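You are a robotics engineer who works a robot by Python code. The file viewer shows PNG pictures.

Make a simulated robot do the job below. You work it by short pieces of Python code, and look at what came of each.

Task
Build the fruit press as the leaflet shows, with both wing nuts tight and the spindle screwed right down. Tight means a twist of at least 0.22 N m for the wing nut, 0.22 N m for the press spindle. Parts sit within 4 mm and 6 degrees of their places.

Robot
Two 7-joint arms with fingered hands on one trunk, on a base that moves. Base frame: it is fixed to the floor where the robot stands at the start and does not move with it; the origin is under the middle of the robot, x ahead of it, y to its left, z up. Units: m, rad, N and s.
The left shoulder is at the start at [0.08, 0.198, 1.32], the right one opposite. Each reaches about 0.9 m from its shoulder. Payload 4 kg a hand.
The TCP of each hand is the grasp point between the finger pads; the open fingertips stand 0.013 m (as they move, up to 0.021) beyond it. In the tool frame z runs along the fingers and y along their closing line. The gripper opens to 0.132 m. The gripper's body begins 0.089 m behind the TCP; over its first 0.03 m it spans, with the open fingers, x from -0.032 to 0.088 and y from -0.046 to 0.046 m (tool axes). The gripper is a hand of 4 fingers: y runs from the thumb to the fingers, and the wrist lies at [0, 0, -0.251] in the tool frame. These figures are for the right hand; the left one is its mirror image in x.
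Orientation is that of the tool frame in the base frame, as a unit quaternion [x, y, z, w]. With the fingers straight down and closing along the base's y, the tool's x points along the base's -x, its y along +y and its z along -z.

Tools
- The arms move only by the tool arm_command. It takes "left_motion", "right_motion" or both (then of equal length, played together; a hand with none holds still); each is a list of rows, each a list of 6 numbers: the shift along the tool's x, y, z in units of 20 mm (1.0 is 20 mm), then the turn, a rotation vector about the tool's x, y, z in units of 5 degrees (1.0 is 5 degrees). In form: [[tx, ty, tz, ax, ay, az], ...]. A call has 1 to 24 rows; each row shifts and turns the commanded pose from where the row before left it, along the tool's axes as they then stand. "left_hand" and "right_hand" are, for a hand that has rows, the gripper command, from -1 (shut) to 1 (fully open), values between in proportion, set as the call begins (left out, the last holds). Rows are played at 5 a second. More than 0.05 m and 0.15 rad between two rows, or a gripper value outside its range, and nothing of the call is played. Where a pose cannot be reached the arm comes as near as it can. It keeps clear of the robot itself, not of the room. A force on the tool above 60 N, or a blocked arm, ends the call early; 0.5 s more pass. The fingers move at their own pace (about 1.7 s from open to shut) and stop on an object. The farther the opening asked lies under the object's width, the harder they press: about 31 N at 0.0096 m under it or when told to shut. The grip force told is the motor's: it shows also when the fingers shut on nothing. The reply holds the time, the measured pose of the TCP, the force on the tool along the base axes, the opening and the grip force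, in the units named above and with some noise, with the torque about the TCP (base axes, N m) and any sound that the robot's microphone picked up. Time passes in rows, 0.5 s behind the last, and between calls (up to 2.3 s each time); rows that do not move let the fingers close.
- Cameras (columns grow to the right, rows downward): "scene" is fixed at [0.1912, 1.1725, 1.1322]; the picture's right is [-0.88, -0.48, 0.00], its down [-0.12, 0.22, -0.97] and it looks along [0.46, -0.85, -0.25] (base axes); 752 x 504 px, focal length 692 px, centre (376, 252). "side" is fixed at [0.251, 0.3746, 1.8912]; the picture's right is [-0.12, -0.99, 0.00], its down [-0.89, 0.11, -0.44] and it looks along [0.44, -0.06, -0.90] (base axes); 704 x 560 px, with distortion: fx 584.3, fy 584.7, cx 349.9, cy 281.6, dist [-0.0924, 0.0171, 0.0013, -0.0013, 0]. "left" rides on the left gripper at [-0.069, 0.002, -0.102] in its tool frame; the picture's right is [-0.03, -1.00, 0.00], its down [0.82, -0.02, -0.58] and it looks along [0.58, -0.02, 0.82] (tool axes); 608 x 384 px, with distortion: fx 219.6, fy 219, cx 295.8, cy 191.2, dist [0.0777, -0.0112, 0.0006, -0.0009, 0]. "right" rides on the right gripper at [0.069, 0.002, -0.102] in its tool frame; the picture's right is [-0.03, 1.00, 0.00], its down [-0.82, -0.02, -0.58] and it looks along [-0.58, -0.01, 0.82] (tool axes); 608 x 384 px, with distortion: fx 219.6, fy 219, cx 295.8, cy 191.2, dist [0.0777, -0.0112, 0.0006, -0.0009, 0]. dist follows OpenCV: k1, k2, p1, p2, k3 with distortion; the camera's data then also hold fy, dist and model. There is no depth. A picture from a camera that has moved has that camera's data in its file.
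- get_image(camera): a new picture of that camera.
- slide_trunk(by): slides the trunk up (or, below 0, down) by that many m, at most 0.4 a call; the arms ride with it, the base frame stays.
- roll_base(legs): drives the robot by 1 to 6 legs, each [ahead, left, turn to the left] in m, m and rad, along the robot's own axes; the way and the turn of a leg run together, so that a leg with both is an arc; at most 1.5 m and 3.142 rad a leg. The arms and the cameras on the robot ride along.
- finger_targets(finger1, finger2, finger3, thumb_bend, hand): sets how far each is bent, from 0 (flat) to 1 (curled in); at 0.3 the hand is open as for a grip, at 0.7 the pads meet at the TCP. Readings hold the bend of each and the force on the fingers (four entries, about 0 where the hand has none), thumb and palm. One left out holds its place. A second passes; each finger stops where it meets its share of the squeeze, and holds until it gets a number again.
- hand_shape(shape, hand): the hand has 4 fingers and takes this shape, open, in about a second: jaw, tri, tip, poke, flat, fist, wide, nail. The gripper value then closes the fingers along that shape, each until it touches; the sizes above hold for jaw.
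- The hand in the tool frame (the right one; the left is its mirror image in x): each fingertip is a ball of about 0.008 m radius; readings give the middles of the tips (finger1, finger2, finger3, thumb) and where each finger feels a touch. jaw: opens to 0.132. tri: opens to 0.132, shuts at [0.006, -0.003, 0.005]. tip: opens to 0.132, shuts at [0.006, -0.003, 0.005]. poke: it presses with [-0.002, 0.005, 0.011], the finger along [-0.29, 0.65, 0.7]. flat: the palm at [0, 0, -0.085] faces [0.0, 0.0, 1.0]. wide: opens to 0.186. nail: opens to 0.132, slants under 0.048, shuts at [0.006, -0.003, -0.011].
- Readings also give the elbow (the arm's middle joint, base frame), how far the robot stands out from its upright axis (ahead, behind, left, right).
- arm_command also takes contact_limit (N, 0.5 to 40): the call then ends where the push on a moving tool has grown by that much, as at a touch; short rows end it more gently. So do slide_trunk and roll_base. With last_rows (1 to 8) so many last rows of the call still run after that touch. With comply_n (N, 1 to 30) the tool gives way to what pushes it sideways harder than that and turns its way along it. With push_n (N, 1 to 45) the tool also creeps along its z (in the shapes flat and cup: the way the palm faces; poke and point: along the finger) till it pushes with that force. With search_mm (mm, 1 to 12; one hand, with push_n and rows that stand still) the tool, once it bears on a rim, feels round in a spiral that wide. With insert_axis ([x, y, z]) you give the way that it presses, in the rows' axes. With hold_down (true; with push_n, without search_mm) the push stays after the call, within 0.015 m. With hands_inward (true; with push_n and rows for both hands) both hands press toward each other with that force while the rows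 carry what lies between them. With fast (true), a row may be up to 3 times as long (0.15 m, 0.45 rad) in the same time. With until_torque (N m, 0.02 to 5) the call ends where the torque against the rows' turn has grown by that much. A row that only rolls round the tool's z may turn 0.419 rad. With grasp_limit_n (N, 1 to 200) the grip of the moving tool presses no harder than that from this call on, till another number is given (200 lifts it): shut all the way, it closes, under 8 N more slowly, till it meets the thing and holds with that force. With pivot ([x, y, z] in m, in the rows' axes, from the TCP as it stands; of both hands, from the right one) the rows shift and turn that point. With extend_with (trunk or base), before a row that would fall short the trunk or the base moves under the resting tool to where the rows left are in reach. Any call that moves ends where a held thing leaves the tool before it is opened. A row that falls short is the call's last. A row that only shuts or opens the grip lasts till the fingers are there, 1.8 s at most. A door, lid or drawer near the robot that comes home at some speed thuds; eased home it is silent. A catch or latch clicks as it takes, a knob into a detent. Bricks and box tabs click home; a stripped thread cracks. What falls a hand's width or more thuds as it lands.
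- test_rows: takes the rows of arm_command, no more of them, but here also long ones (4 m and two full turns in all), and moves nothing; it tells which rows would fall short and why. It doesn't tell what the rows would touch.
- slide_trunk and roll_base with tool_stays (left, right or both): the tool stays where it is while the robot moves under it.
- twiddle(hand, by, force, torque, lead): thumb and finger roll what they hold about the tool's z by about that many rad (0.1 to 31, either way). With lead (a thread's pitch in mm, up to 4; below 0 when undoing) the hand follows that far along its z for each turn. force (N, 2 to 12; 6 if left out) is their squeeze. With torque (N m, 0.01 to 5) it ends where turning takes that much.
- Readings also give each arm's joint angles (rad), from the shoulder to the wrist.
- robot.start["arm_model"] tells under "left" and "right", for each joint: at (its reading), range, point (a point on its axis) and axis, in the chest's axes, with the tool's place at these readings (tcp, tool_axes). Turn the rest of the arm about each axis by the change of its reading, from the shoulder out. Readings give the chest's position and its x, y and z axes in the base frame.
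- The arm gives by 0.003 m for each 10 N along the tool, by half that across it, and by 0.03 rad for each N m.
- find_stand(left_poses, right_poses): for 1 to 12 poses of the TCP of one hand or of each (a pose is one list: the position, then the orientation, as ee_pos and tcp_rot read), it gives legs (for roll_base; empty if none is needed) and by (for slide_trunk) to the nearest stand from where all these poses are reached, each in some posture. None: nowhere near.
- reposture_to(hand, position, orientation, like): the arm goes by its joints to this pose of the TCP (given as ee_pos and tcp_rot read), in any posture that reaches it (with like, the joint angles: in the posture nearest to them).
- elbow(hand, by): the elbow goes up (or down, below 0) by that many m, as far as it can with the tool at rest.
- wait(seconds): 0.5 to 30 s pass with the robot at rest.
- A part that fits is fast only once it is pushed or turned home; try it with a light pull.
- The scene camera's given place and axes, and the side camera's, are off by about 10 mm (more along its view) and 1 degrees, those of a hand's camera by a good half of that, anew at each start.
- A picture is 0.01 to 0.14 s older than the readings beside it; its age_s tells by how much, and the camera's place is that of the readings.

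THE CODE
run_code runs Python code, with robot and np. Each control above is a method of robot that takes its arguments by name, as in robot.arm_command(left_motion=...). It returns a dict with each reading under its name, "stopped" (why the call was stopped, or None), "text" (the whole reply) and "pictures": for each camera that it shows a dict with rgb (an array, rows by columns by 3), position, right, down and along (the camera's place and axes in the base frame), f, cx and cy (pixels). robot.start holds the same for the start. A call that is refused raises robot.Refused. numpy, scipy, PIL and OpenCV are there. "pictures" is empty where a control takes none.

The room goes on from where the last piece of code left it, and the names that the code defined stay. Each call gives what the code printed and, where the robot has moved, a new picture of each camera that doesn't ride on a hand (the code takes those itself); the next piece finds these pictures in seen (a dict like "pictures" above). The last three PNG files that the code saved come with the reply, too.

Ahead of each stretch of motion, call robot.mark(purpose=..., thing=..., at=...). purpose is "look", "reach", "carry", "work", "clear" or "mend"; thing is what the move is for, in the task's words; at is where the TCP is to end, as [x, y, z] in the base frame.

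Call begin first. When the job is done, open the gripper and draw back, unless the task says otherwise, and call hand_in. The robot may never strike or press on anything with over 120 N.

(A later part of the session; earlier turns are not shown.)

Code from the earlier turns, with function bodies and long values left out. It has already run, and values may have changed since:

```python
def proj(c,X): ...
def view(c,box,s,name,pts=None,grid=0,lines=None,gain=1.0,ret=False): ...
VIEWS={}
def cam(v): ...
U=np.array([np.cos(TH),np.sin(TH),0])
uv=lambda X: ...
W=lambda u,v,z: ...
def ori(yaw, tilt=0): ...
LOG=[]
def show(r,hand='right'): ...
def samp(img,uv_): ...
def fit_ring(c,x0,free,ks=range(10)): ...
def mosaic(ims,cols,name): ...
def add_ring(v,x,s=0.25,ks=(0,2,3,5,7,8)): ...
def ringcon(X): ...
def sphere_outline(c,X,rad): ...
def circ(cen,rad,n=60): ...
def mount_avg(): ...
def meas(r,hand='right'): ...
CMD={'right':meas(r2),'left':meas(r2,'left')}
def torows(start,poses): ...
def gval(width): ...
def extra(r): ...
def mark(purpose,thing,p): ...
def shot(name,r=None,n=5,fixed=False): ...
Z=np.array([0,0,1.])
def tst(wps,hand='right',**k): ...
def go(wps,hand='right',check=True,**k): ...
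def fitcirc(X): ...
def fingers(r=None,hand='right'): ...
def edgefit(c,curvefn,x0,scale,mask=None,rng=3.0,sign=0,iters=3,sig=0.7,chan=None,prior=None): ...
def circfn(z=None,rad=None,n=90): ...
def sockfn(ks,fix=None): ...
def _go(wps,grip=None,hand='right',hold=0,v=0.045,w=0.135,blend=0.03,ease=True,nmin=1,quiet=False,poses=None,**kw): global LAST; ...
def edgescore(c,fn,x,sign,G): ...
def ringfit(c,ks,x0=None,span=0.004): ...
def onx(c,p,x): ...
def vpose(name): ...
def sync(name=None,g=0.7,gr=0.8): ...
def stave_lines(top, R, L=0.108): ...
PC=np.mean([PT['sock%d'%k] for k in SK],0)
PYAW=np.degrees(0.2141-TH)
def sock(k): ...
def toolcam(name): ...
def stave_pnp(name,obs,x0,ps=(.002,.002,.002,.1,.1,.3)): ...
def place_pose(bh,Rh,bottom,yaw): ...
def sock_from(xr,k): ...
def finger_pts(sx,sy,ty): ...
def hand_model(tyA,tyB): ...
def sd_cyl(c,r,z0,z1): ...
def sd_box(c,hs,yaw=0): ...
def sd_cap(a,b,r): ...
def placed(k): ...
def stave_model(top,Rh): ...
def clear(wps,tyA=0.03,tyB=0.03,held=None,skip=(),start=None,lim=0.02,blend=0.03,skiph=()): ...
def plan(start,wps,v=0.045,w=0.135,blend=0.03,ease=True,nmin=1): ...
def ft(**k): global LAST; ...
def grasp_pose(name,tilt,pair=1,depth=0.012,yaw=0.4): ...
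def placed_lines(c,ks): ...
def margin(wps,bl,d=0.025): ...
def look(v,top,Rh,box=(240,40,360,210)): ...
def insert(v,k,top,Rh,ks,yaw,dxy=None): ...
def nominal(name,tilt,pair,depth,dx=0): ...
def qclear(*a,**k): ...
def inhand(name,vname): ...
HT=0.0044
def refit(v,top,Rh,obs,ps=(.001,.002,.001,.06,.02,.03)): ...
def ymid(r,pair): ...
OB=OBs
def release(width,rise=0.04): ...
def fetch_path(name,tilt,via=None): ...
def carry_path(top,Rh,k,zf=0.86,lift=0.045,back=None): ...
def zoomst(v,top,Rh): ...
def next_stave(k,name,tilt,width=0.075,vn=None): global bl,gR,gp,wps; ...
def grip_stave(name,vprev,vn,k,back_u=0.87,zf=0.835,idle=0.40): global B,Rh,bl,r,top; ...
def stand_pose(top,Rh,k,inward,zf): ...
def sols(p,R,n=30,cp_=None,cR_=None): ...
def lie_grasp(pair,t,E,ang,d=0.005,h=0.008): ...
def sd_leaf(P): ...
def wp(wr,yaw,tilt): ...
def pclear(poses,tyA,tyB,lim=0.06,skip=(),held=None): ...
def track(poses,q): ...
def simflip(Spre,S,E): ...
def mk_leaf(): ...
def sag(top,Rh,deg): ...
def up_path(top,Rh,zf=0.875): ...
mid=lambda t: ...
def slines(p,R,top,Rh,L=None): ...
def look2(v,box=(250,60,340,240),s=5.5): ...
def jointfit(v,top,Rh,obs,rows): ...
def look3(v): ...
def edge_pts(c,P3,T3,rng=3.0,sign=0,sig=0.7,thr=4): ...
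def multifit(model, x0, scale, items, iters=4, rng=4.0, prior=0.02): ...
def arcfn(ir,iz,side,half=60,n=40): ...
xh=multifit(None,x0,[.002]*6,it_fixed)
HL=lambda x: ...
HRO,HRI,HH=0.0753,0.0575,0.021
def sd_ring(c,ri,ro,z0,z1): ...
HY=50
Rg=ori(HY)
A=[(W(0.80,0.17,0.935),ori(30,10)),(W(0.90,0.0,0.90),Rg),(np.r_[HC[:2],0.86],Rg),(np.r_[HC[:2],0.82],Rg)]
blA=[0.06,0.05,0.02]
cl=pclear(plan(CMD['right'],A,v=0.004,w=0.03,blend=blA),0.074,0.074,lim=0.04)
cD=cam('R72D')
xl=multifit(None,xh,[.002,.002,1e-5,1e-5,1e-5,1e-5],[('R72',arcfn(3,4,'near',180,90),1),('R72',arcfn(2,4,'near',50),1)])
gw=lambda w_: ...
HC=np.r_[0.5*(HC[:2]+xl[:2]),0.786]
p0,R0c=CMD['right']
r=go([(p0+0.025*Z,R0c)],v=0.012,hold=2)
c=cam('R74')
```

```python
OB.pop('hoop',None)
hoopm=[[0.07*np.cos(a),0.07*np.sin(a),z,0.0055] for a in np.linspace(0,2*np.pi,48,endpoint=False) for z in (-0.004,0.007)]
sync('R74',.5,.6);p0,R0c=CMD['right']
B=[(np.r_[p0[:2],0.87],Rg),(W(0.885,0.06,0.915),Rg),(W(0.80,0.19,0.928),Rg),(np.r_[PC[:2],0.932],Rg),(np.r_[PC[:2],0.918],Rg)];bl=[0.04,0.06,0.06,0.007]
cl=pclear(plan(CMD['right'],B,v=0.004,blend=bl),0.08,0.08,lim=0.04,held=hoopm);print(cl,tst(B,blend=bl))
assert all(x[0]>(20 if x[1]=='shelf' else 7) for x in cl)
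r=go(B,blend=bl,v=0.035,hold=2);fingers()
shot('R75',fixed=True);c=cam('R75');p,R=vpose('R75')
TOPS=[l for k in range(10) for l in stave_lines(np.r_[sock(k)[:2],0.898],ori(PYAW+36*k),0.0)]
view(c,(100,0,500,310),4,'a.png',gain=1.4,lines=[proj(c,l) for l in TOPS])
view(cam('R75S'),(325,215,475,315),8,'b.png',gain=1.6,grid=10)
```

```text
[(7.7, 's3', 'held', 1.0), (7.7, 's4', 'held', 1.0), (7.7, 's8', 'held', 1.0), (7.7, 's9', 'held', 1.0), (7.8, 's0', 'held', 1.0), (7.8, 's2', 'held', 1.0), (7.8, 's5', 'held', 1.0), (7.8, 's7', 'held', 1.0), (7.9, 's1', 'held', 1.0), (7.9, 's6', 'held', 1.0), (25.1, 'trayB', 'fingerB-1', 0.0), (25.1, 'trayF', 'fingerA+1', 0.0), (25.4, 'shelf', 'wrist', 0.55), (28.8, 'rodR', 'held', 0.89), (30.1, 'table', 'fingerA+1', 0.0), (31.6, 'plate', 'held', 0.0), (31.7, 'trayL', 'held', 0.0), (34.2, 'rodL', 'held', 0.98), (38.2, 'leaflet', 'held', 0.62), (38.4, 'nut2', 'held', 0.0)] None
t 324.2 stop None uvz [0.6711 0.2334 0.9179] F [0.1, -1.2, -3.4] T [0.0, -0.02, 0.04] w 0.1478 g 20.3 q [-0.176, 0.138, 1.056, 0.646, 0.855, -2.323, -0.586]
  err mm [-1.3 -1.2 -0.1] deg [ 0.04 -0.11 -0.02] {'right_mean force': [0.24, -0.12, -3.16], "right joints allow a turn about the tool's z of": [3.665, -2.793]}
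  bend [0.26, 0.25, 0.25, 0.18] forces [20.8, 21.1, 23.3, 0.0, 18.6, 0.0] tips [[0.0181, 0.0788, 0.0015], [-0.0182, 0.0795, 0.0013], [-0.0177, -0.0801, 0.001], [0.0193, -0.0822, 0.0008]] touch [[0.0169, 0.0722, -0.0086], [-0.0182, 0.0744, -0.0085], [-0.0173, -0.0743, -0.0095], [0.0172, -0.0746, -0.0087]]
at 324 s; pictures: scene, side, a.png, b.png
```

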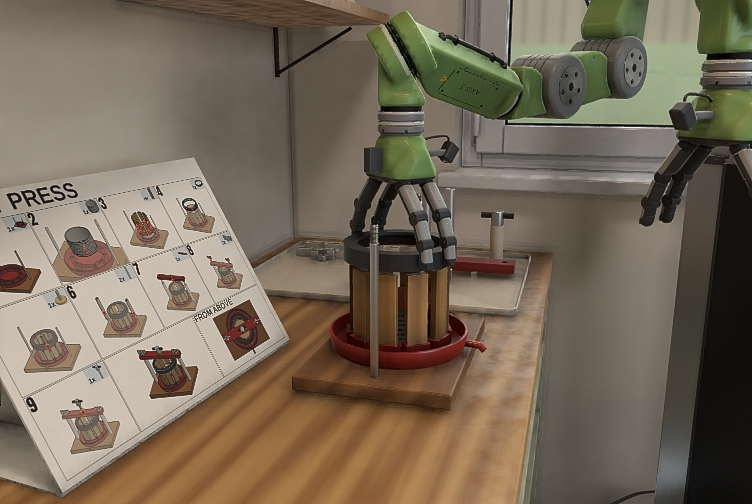

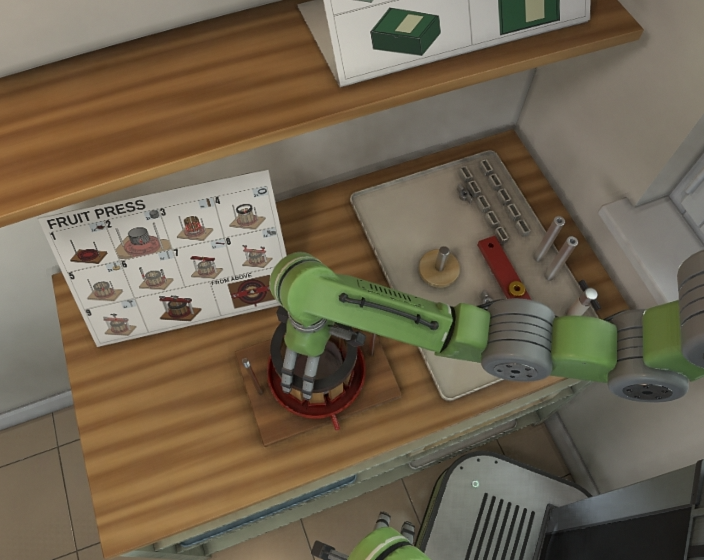

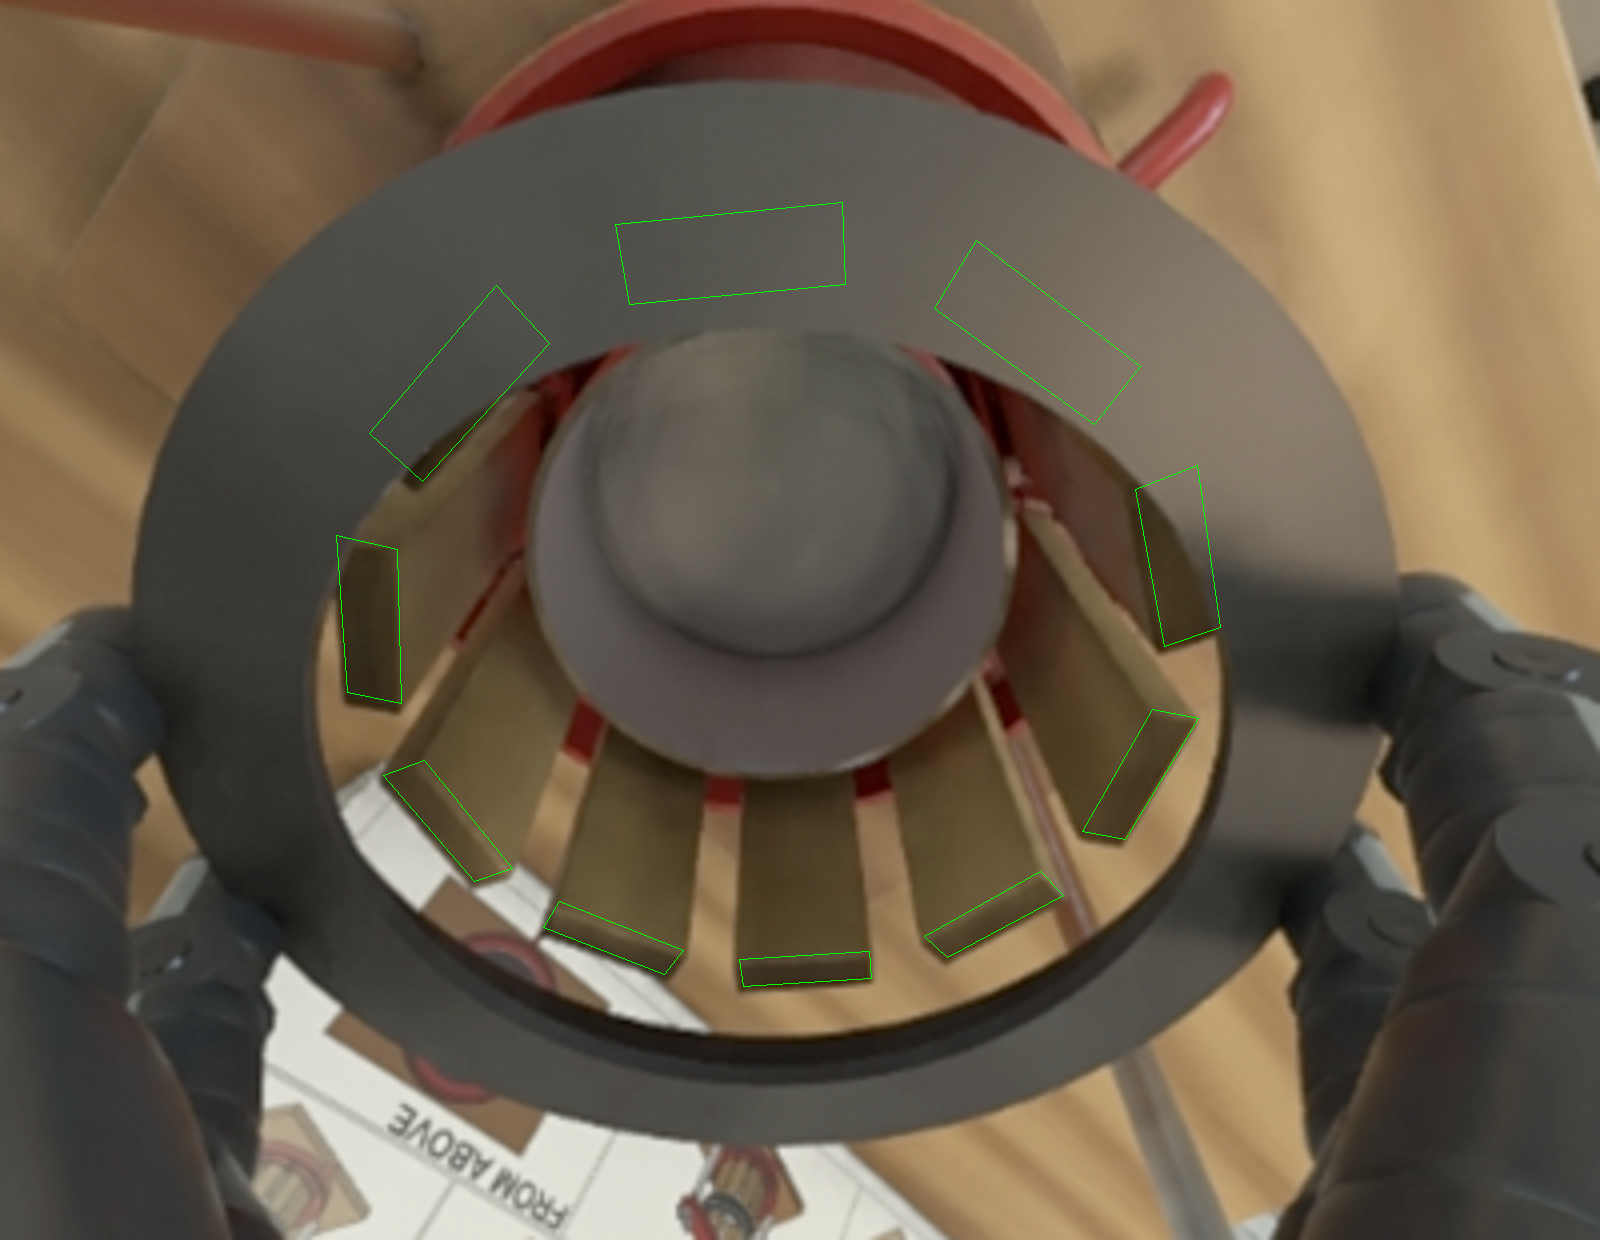

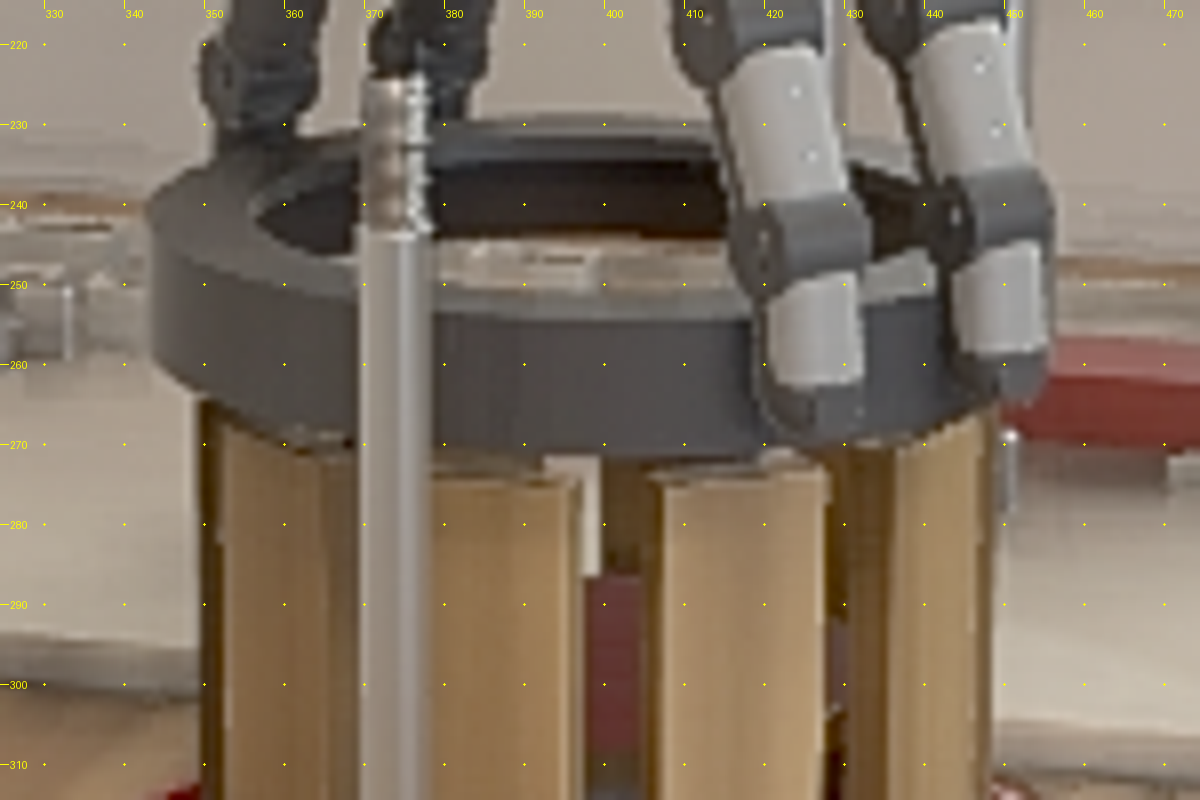

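```python
xo=multifit(None,np.r_[p[:2],xh[2],xh[3],p[2]+0.009,p[2]-0.012],[.002,.002,1e-5,1e-5,.001,1e-5],[('R75',arcfn(3,4,'near',70,60),1),('R75',arcfn(3,4,'far',35,40),1),('R75',arcfn(2,4,'near',70),1)]);print(uv(np.r_[xo[:2],xo[4]]).round(4),uv(p).round(4),uv(PC).round(4))
def topsfn(x,c):
    def g(y):
        P=[];T=[]
        for k in (6,7,8,9,0,1,2):
            Rk=ori(PYAW+36*k);cen=np.r_[sock(k)[:2]+y[:2],0.898+y[2]];rad=(sock(k)-PC)*[1,1,0];rad/=np.linalg.norm(rad);tan=np.cross(Z,rad)
            for s in (-0.008,-0.004,0,0.004,0.008):
                for e in (-1,1):
                    if e==1 and k in (6,2): continue
                    P.append(cen+s*tan+e*HT*rad);T.append(tan)
        return np.array(P),np.array(T)
    return g
xs=multifit(None,np.zeros(3),[.001,.001,.0003],[('R75',topsfn,1)],rng=2.5);print('stave ring shift',uv(np.r_[xs[:2],xs[2]])*1000)
d=np.r_[PC[:2]+xs[:2]-xo[:2],0];print('move',uv(d)*1000);assert np.linalg.norm(d)<0.004
p0,R0c=CMD['right'];d=0.85*d
mark('work','hoop',np.r_[PC[:2],0.893])
r=go([(p0+d-0.004*Z,R0c),(p0+d-0.030*Z,R0c)],v=0.004,ease=False,blend=0.002,contact_limit=7);fingers()
```

```text
[('R75', 48, 0.3), ('R75', 37, 0.29), ('R75', 25, 0.3)]
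[0.6723 0.2332 0.9279] [0.6719 0.2337 0.9186] [0.6723 0.2345 0.8063]
[('R75', 53, 0.41)]
stave ring shift [1.4866 0.548  0.5315]
move [1.5168 1.8579 0.    ]
t 326.7 stop stopped in row 8 (right hand): the force on the tool changed by as much as was asked; the commanded pose now lies on the row's line, as far along as the tool got uvz [0.6724 0.2357 0.8932] F [1.1, 0.8, -1.0] T [-0.05, 0.04, -0.02] w 0.1482 g 20.2 q [-0.176, 0.154, 0.981, 0.654, 0.803, -2.241, -0.641]
  err mm [-1.2 -0.4 -0. ] deg [ 0.    0.   -0.02] {"right joints allow a turn about the tool's z of": [3.84, -2.618]}
  bend [0.26, 0.25, 0.25, 0.18] forces [19.9, 21.1, 24.2, 0.1, 17.6, 0.1] tips [[0.0181, 0.0788, 0.0015], [-0.0182, 0.0795, 0.0013], [-0.0177, -0.0801, 0.001], [0.0183, -0.0807, 0.0007]] touch [[0.0161, 0.0733, -0.0084], [-0.0182, 0.0743, -0.0092], [-0.0167, -0.0745, -0.0087], [0.0173, -0.0753, -0.0091]]
at 327 s; pictures: scene, side
```

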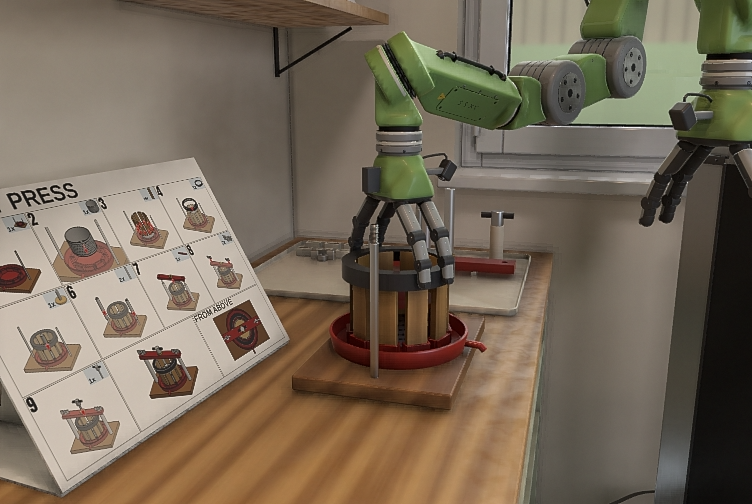

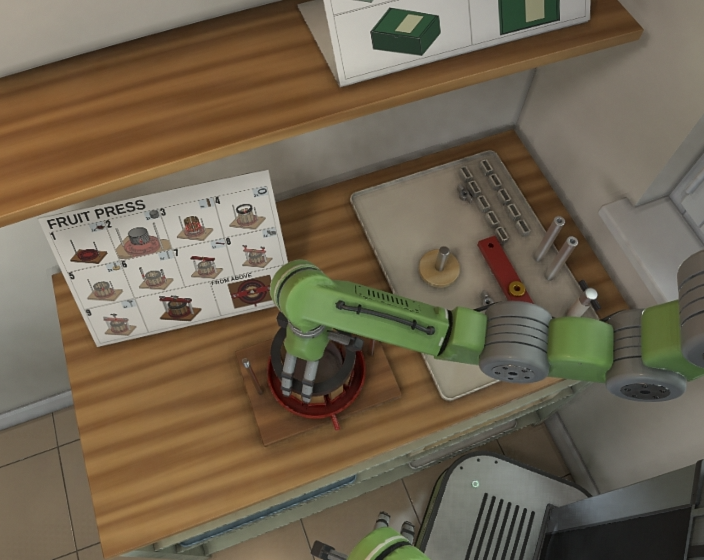

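```python
shot('R76',fixed=True)
PL0=W(0.8013,-0.0904,0.80);cand=[]
for n,(kind,cd,*_) in VIEWS.items():
    if kind!='right': continue
    c=cam(n);d=PL0-c['position']
    if d@c['along']<0.05: continue
    pp=proj(c,np.r_[circ(np.r_[PL0[:2],0.78],0.04),[np.r_[PL0[:2],0.848]]]);ins=((pp[:,0]>0)&(pp[:,0]<608)&(pp[:,1]>0)&(pp[:,1]<384)).mean()
    if ins>0.9: cand.append((round(np.linalg.norm(d),3),n,round(ins,2),proj(c,PL0)[0].round()))
cand.sort();print(cand)
ims=[]
for d_,n,ins,m in cand[:8]:
    c=cam(n);m=m.astype(int);h=int(0.09/d_*220)+10
    ims.append(view(c,(m[0]-h,m[1]-h,m[0]+h,m[1]+h),450/(2*h),None,ret=True,gain=1.2).resize((450,450)))
mosaic(ims,4,'a.png')
cs=cam('R76S')
mosaic([view(cs,(325,225,475,325),6,None,ret=True,gain=1.6,lines=[proj(cs,circ(np.r_[PC[:2],z],HRO)) for z in (0.9022,0.8812)]),view(cam('R76D'),(405,235,475,300),9.2,None,ret=True,gain=1.2,grid=10)],2,'b.png')
```

```text
[(np.float64(0.215), 'R4', np.float64(1.0), array([207., 270.])), (np.float64(0.24), 'R13', np.float64(0.98), array([531., 102.])), (np.float64(0.241), 'R12', np.float64(1.0), array([527., 102.])), (np.float64(0.264), 'R6', np.float64(1.0), array([194., 304.])), (np.float64(0.265), 'R5', np.float64(1.0), array([194., 303.])), (np.float64(0.281), 'R11', np.float64(1.0), array([463., 114.])), (np.float64(0.305), 'R28', np.float64(0.98), array([ 51., 200.])), (np.float64(0.306), 'R29', np.float64(0.98), array([ 51., 200.])), (np.float64(0.358), 'R3', np.float64(1.0), array([178., 221.])), (np.float64(0.399), 'R35', np.float64(1.0), array([ 95., 203.])), (np.float64(0.425), 'R14', np.float64(1.0), array([116., 208.])), (np.float64(0.429), 'R34', np.float64(1.0), array([120., 156.])), (np.float64(0.48), 'R50', np.float64(1.0), array([240., 242.])), (np.float64(0.496), 'R2', np.float64(0.98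), array([ 36., 190.])), (np.float64(0.547), 'R1', np.float64(1.0), array([110., 255.])), (np.float64(0.642), 'R0', np.float64(1.0), array([361., 313.]))]
at 327 s; pictures: a.png, b.png
```

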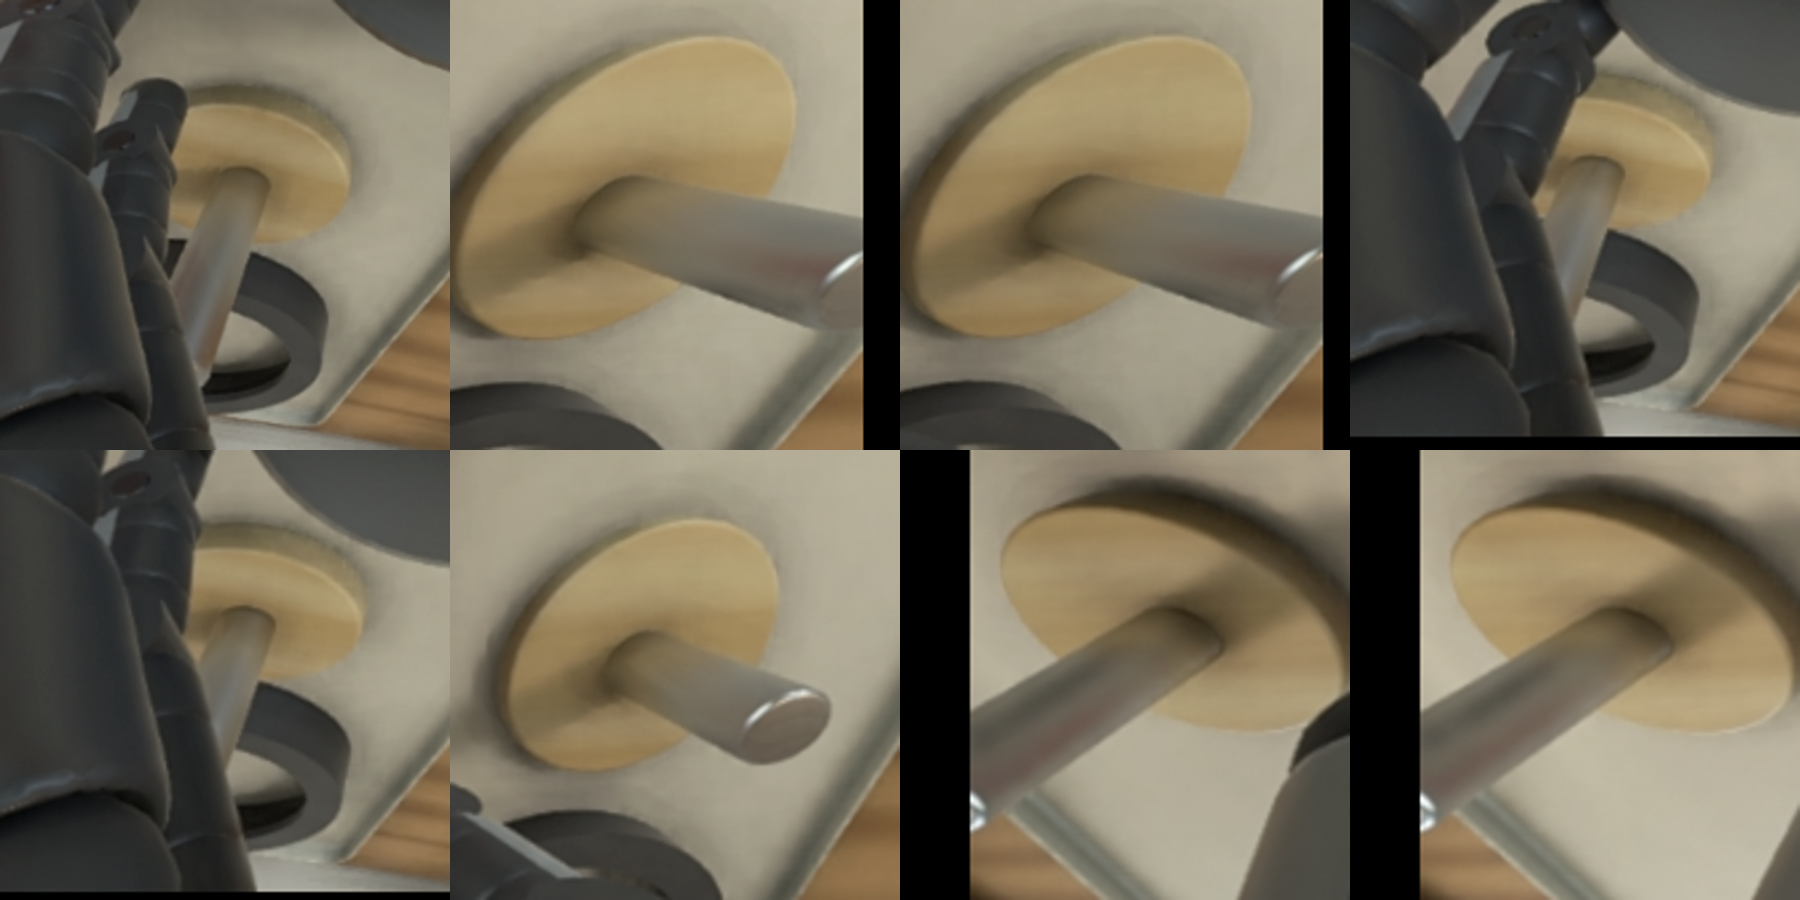

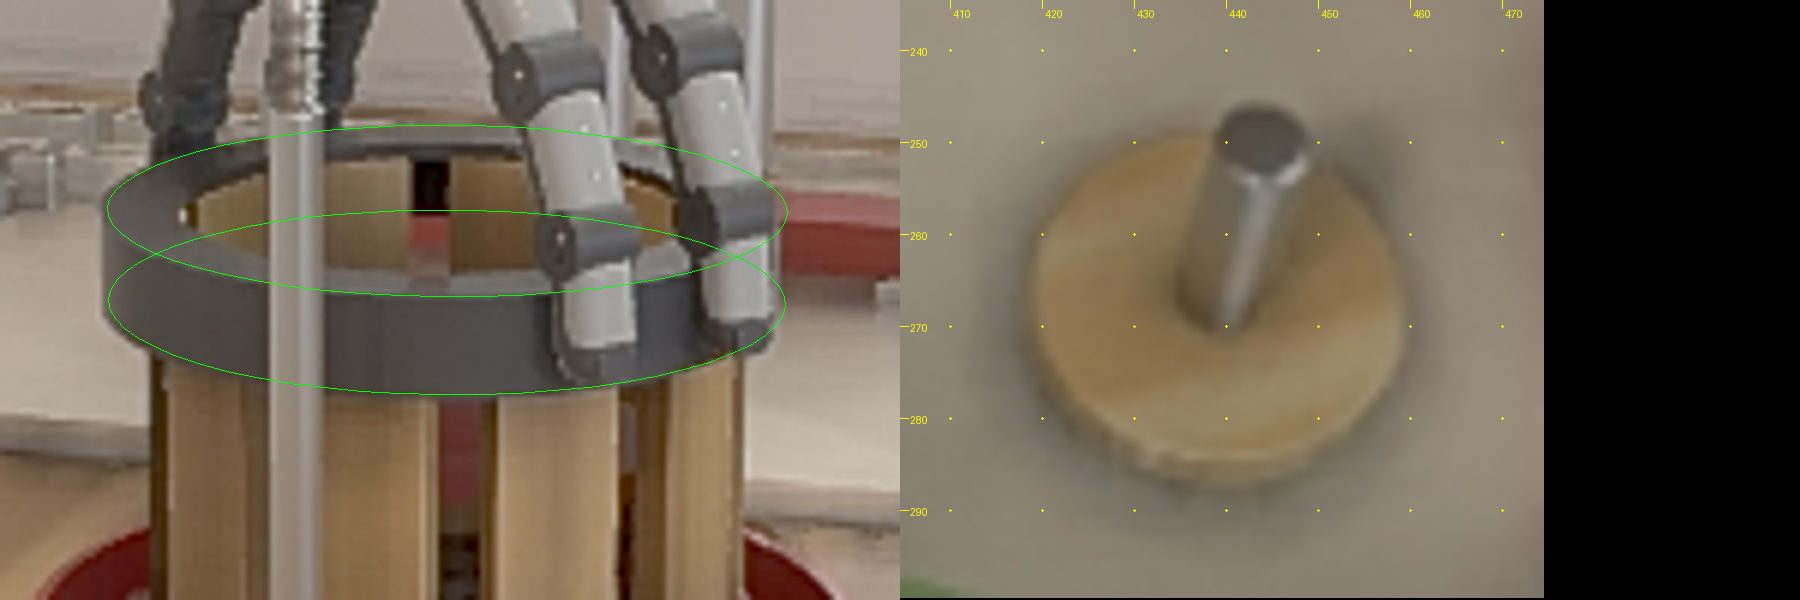

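```python
def sidefn(ir,z0,z1,n=12):
    def mk(x,c):
        def g(y):
            rr=y[ir] if isinstance(ir,int) else ir
            d=c['position'][:2]-y[:2];L=np.linalg.norm(d);a0=np.arctan2(d[1],d[0]);al=np.arccos(min(0.999,rr/L));zz=np.linspace(z0,z1,n)
            P=np.concatenate([np.c_[np.full(n,y[0]+rr*np.cos(a0+s*al)),np.full(n,y[1]+rr*np.sin(a0+s*al)),zz] for s in (1,-1)])
            return P,np.tile(Z,(2*n,1))
        return g
    return mk
x0=np.r_[PL0[:2],0.043,0.777,0.0095,0.8476]
its=[(v,arcfn(2,3,'near',150,60),1) for v in ('R76D','R11','R12','R28')]+[(v,sidefn(4,0.80,0.84),1) for v in ('R11','R12','R28','R76D')]+[(v,arcfn(4,5,'far',80,20),1) for v in ('R76D','R11')]
xp=multifit(None,x0,[.002]*6,its,rng=4);print(uv(np.r_[xp[:2],0]).round(4),xp[2:].round(4))
PLL=lambda x:[circ(np.r_[x[:2],z],rr) for rr,z in ((x[2],x[3]),(x[2],0.765),(x[4],x[3]),(x[4],x[5]))]
mosaic([view(cam('R11'),(400,40,560,180),5,None,ret=True,lines=[proj(cam('R11'),l) for l in PLL(xp)]),view(cam('R76D'),(405,235,475,300),10.7,None,ret=True,gain=1.2,lines=[proj(cam('R76D'),l) for l in PLL(xp)])],2,'a.png')
# basket in place
xb=multifit(None,np.r_[PC[:2],0.051,0.847],[.001,.001,.001,.0003],[('R72D',arcfn(2,3,'far',80),1),('R75',arcfn(2,3,'far',110,60),1),('R71',arcfn(2,3,'far',40),1)],rng=3);print('basket',uv(np.r_[xb[:2],0]).round(4),xb[2:].round(4))
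c=cam('R75');view(c,(220,70,370,210),7,'b.png',gain=1.4,lines=[proj(c,circ(np.r_[xb[:2],z],rr)) for z,rr in ((xb[3],xb[2]),(0.791,0.049))])
```

```text
[('R76D', 47, 0.38), ('R11', 40, 0.79), ('R12', 48, 0.51), ('R28', 50, 0.59), ('R11', 16, 1.13), ('R12', 19, 0.27), ('R28', 20, 0.56), ('R76D', 17, 0.22), ('R76D', 20, 0.43), ('R11', 20, 0.45)]
[ 0.8019 -0.0898  0.    ] [0.0437 0.7781 0.0106 0.847 ]
[('R72D', 40, 0.21), ('R75', 52, 0.55), ('R71', 40, 0.21)]
basket [0.6738 0.2338 0.    ] [0.0499 0.848 ]
at 327 s; pictures: a.png, b.png
```

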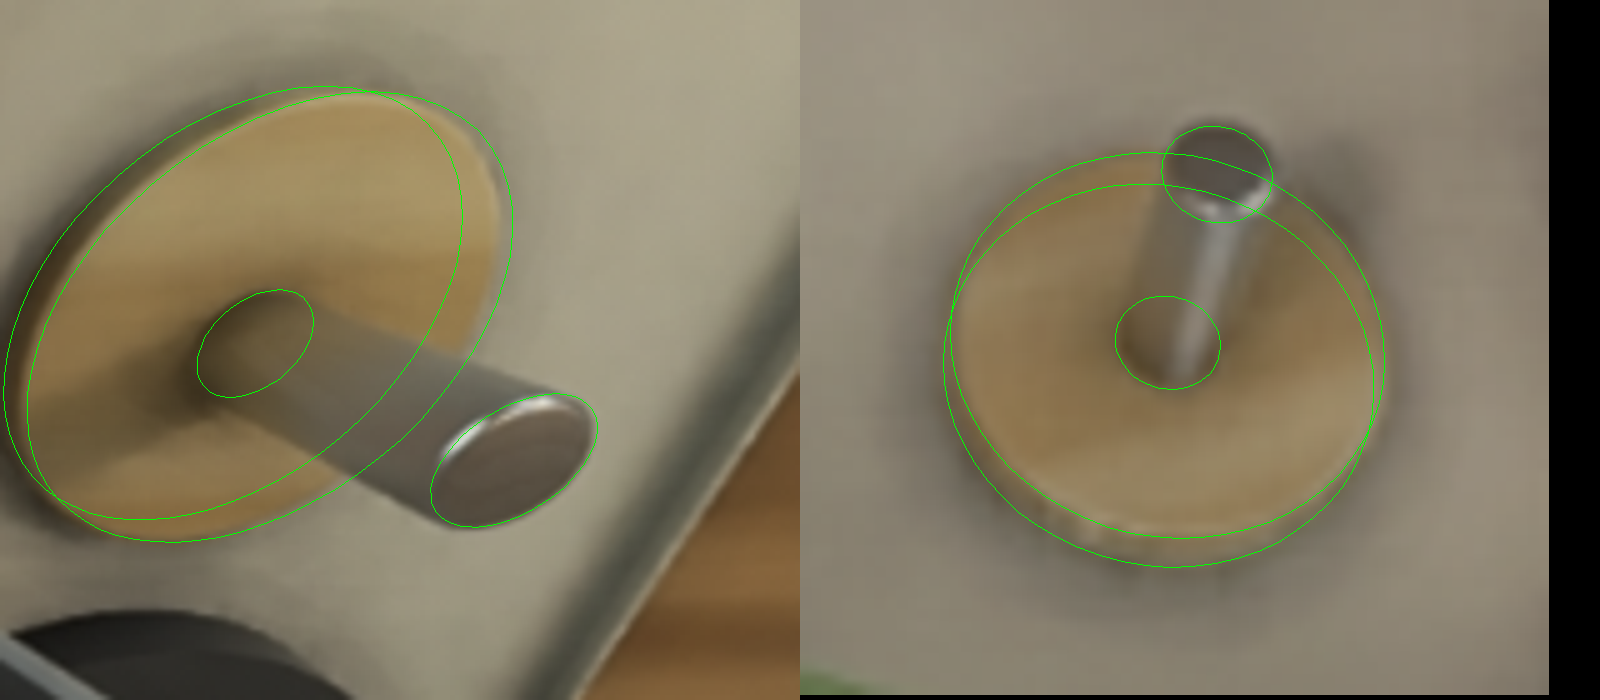

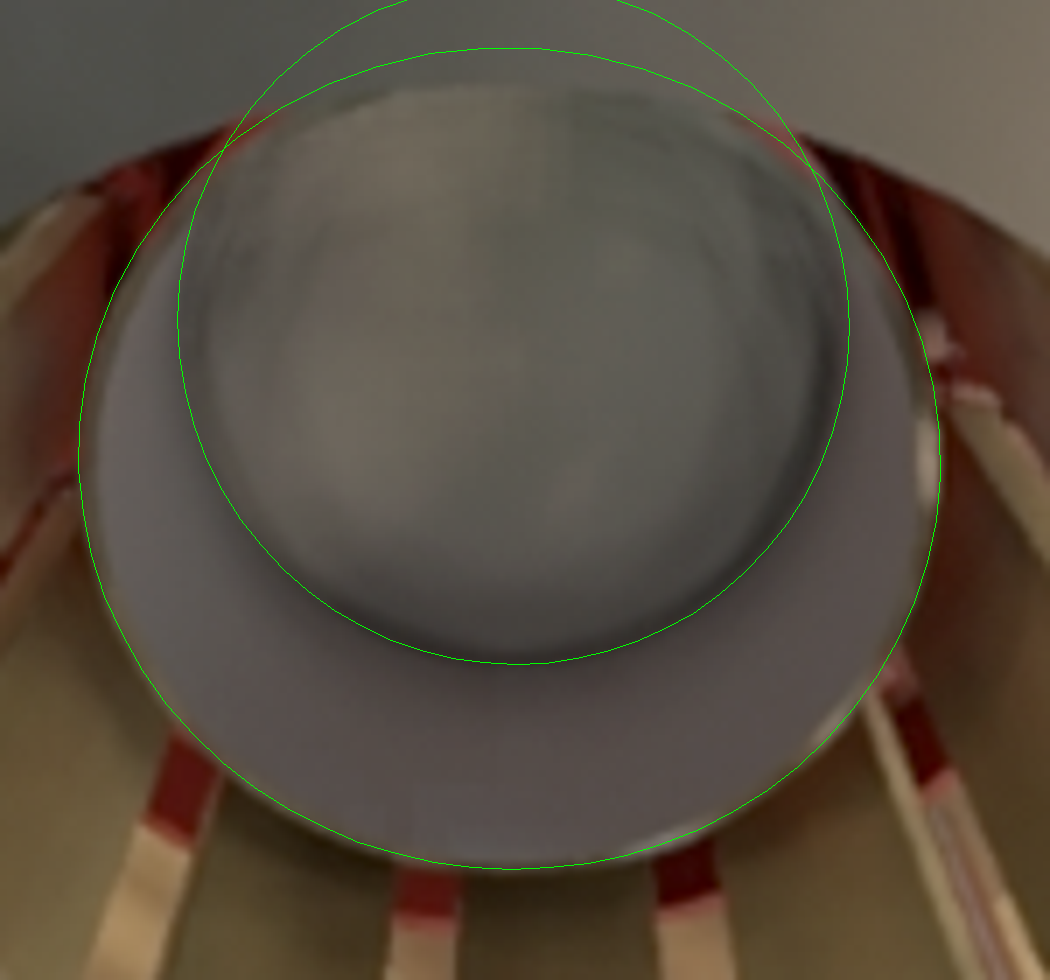

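```python
HPC=uv(PC)[:2]+[0.001,0.0008];OB['hoop']=sd_ring(HPC,HRI-0.0005,HRO,0.881,0.9025)
BC=np.r_[0.5*(xb[:2]+PC[:2]),0];STEM=np.r_[xp[:2],0.847]
OB['stem']=sd_cyl(uv(STEM),0.0105,0.765,0.847);OB['plate']=sd_cyl(uv(STEM),0.0435,0.765,0.777)
def pinch_pose(ball,yaw,tilt,pair=-1):
    R=ori(yaw,tilt);return ball-R@np.array([pair*0.018,0,0.005]),R
for tilt in (-10,-15,-20,-25,-30):
    for dep in (0.006,0.009):
        ps=[pinch_pose(np.r_[BC[:2],0.874-dep+dz],30,tilt) for dz in (0,0.01,0.02,0.04)]
        print(tilt,dep,pclear(ps,0.005,0.017,lim=0.012)[:2],pclear(ps,0.0225,0.0225,lim=0.012)[:2])
```

```text
-10 0.006 [(-0.2, 'hoop', 'fingerA-1', 0.0), (4.0, 's5', 'fingerA-1', 0.0)] [(-4.3, 'hoop', 'fingerA-1', 0.0), (-1.9, 's5', 'fingerA-1', 0.0)]
-10 0.009 [(-0.7, 'hoop', 'fingerA-1', 0.0), (2.6, 's5', 'fingerA-1', 0.0)] [(-5.8, 'hoop', 'fingerA-1', 0.0), (-2.2, 's5', 'fingerA-1', 0.0)]
-15 0.006 [(2.1, 'hoop', 'fingerB-1', 0.0), (5.6, 's6', 'fingerB-1', 0.0)] [(-2.6, 'hoop', 'fingerA-1', 0.0), (0.5, 's5', 'fingerA-1', 0.0)]
-15 0.009 [(1.3, 'hoop', 'fingerB-1', 0.0), (4.0, 's6', 'fingerB-1', 0.0)] [(-2.8, 'hoop', 'fingerA-1', 0.0), (-0.5, 's5', 'fingerA-1', 0.0)]
-20 0.006 [(0.9, 'hoop', 'fingerB-1', 0.0), (4.7, 's6', 'fingerB-1', 0.0)] [(-0.9, 'hoop', 'fingerB-1', 0.0), (2.6, 's5', 'fingerA-1', 0.0)]
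-20 0.009 [(-0.4, 'hoop', 'fingerB-1', 0.0), (3.2, 's6', 'fingerB-1', 0.0)] [(-2.0, 'hoop', 'fingerB-1', 0.0), (1.4, 's6', 'fingerB-1', 0.0)]
-25 0.006 [(-0.5, 'hoop', 'fingerB-1', 0.0), (3.4, 's0', 'fingerB+1', 0.0)] [(-2.5, 'hoop', 'fingerB-1', 0.0), (1.9, 's0', 'fingerB+1', 0.0)]
-25 0.009 [(-2.5, 'hoop', 'fingerB-1', 0.0), (2.1, 's0', 'fingerB+1', 0.0)] [(-3.2, 'hoop', 'fingerB-1', 0.0), (0.3, 's0', 'fingerB+1', 0.0)]
-30 0.006 [(-2.6, 'hoop', 'fingerB-1', 0.0), (1.1, 's0', 'fingerB+1', 0.0)] [(-4.2, 'hoop', 'fingerB-1', 0.0), (-0.4, 's0', 'fingerB+1', 0.0)]
-30 0.009 [(-5.1, 'hoop', 'fingerB-1', 0.0), (-0.4, 's0', 'fingerB+1', 0.0)] [(-5.6, 'hoop', 'fingerB-1', 0.0), (-1.9, 's0', 'fingerB+1', 0.0)]
at 327 s; pictures: none, as the robot has not moved
```

```python
sync('R76',.5,.6);p0,R0c=CMD['right'];mark('clear','hoop',p0+0.04*Z)
r=go([],hold=1,grip=gw(0.166),quiet=True);fingers();assert not r.get('right_touch')
PY=-20;gp,gR=pinch_pose(STEM-0.0065*Z,PY,-16)
r=go([(p0+0.04*Z,R0c)],v=0.03,quiet=True)
A=[(W(0.76,0.17,0.945),ori(35,-2)),(W(0.80,0.0,0.92),ori(-10,-13)),(gp+0.04*Z,gR),(gp,gR)];blA=[0.05,0.05,0.02]
ps=plan(CMD['right'],A,v=0.004,w=0.03,blend=blA)
cl=pclear(ps[:30],0.09,0.09,lim=0.03);print(cl);cl2=pclear(ps[15:],0.028,0.028,lim=0.03);print(cl2,tst(A,blend=blA))
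assert cl[0][0]>8 and all(x[0]>(20 if x[1]=='shelf' else 5) for x in cl2)
mark('reach','press plate',gp)
r=go(A,blend=blA,grip=gw(0.038));fingers()
shot('R77',fixed=True);c=cam('R77');p,R=vpose('R77')
balls=[p+R@np.array(t_) for t_ in r['right_fingertips'][1:3]];print('ball mid - stem top',uv((balls[0]+balls[1])/2-STEM)*1000)
view(c,(190,90,400,260),6,'a.png',lines=[proj(c,l) for l in PLL(xp)],gain=1.2)
```

```text
bend [0.14, 0.14, 0.13, 0.04] forces [0.0, 0.1, 0.0, 0.2, 0.0, 0.1] tips [[0.0179, 0.0906, -0.0061], [-0.0186, 0.0911, -0.0062], [-0.0178, -0.0924, -0.0063], [0.018, -0.0923, -0.0052]] touch None
[(19.5, 'hoop', 'fingerB+1', 0.14), (24.9, 's2', 'fingerA+1', 0.17), (25.0, 's1', 'fingerB+1', 0.21), (27.0, 's0', 'fingerB+1', 0.34)]
[(9.5, 'stem', 'fingerB-1', 0.97), (25.2, 'hoop', 'fingerB+1', 0.03), (27.2, 'shelf', 'wrist', 0.48), (29.7, 's7', 'fingerB+1', 0.04)] None
t 333.1 stop None uvz [ 0.7884 -0.0845  0.8508] F [-0.3, 0.2, 0.2] T [0.0, 0.0, -0.02] w 0.0383 g 0.0 q [0.656, -0.105, 1.279, 0.428, 1.011, -2.339, -0.164]
  err mm [ 1.5 -0.2  0.5] deg [ 0.01  0.25 -0.  ] {"right joints allow a turn about the tool's z of": [3.316, -3.316]}
  bend [0.59, 0.59, 0.59, 0.58] forces [0.0, 0.0, 0.0, 0.0, 0.0, 0.0] tips [[0.0181, 0.0267, 0.0045], [-0.0177, 0.0268, 0.0045], [-0.0179, -0.0262, 0.0051], [0.0183, -0.0264, 0.0047]] touch None
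ball mid - stem top [ 1.028  -1.1041 -5.7012]
at 333 s; pictures: scene, side, a.png
```

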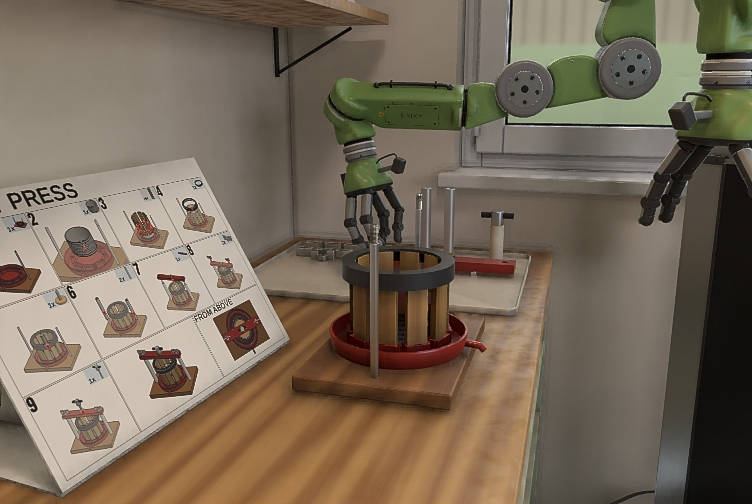

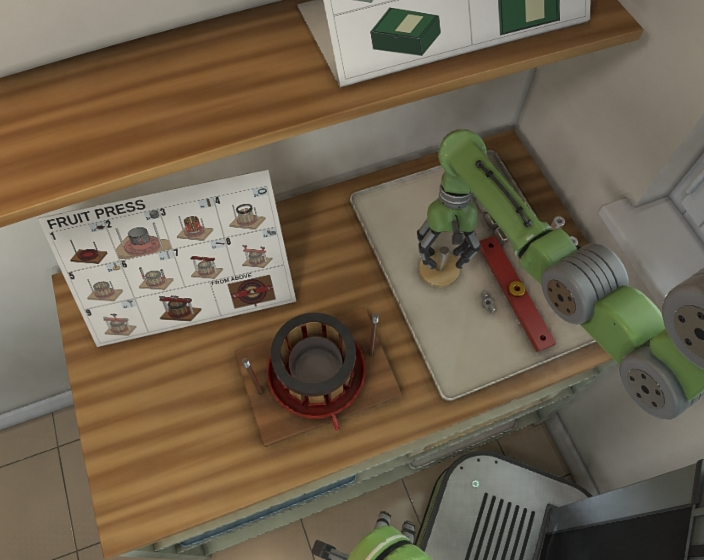

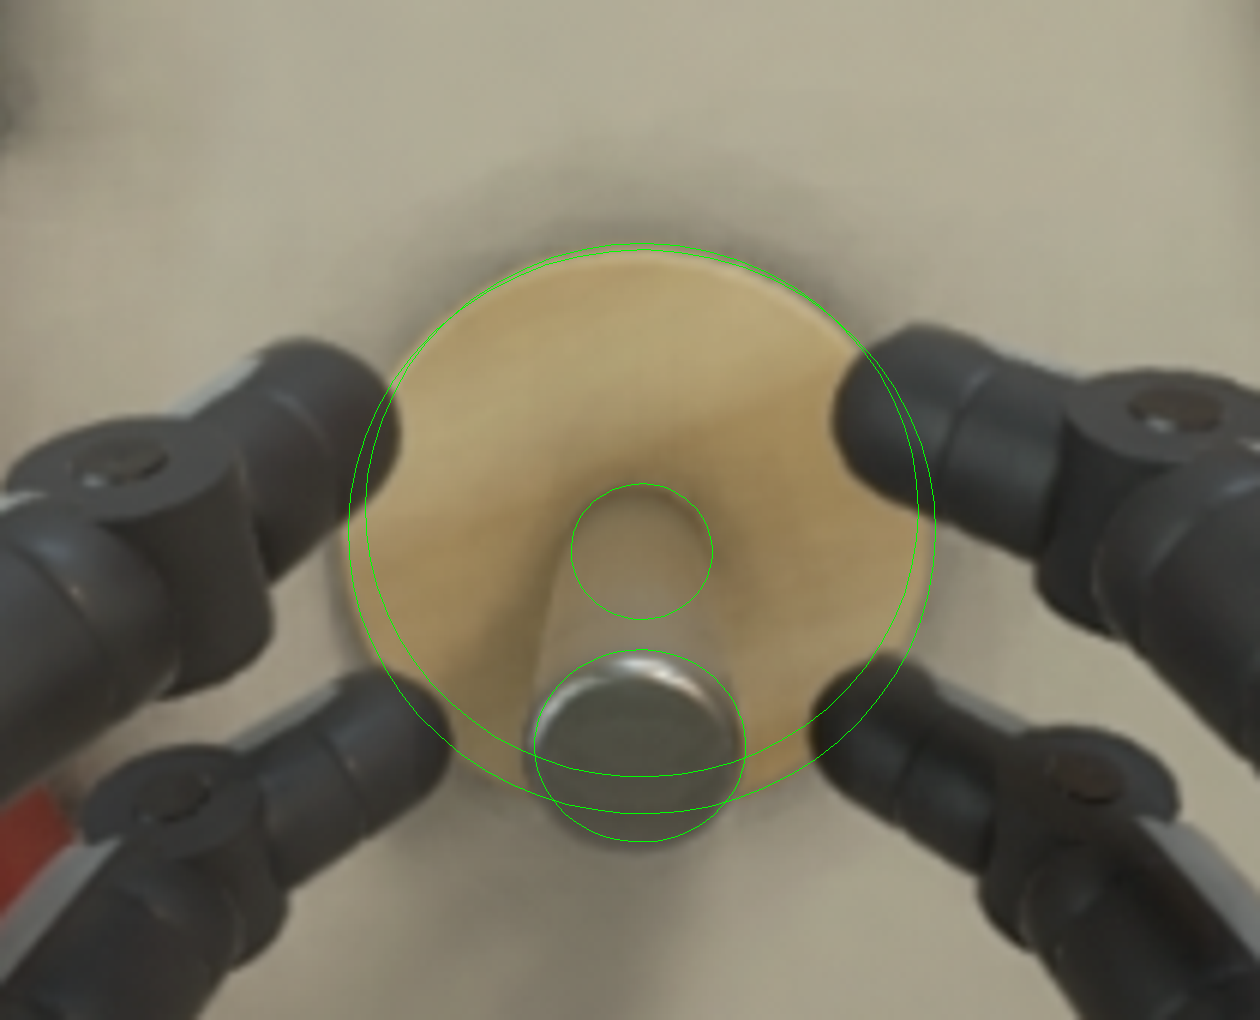

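```python
p0,R0c=CMD['right']
r=go([(p0-0.001*Z+R0c[:,0]*0.0006*[1,1,0],R0c)],hold=2,grip=-1,grasp_limit_n=18);fingers()
mark('carry','press plate',pinch_pose(np.r_[BC[:2],0.868],PY,-16)[0])
p0,R0c=CMD['right']
r=go([(p0+0.025*Z,R0c)],v=0.012,hold=2);fingers()
shot('R78',fixed=True);c=cam('R78');p,R=vpose('R78')
xp2=xp.copy();xp2[3]+=0.025;xp2[5]+=0.025
view(c,(190,90,400,260),6,'a.png',lines=[proj(c,l) for l in PLL(xp2)],gain=1.2)
```

```text
t 334.2 stop None uvz [ 0.7872 -0.0846  0.8475] F [0.7, -1.0, -0.4] T [-0.01, -0.02, -0.02] w 0.0156 g 0.1 q [0.654, -0.11, 1.278, 0.431, 1.007, -2.334, -0.164]
  err mm [ 0.8 -0.5 -1.8] deg [ 0.01  0.25 -0.  ] {'right_mean force': [0.04, -0.13, 0.02], "right joints allow a turn about the tool's z of": [3.316, -3.316]}
  bend [0.65, 0.64, 0.64, 0.66] forces [0.1, 1.0, 1.5, 0.0, 0.0, 0.1] tips [[0.0185, 0.0169, 0.0048], [-0.0176, 0.0182, 0.0048], [-0.0174, -0.0175, 0.0058], [0.0176, -0.015, 0.0044]] touch [None, [-0.0175, 0.0105, 0.0046], [-0.0189, -0.0109, 0.0063], None]
t 336.4 stop None uvz [ 0.7875 -0.0843  0.8714] F [0.0, 0.3, -2.4] T [0.01, 0.04, -0.02] w 0.0012 g 17.5 q [0.654, -0.124, 1.365, 0.391, 1.056, -2.4, -0.113]
  err mm [ 1.2 -0.2 -2.9] deg [ 0.01  0.25 -0.  ] {'right_mean force': [0.01, 0.18, -1.97], "right joints allow a turn about the tool's z of": [3.142, -3.316]}
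  bend [0.71, 0.68, 0.68, 0.7] forces [0.0, 12.2, 12.2, 0.0, 0.0, 0.0] tips [[0.0186, 0.0065, 0.0045], [-0.0185, 0.0127, 0.0039], [-0.0177, -0.0119, 0.0038], [0.0177, -0.0037, 0.0046]] touch [None, [-0.0185, 0.0111, 0.0126], [-0.0208, -0.0099, 0.013], None]
at 336 s; pictures: scene, side, a.png
```

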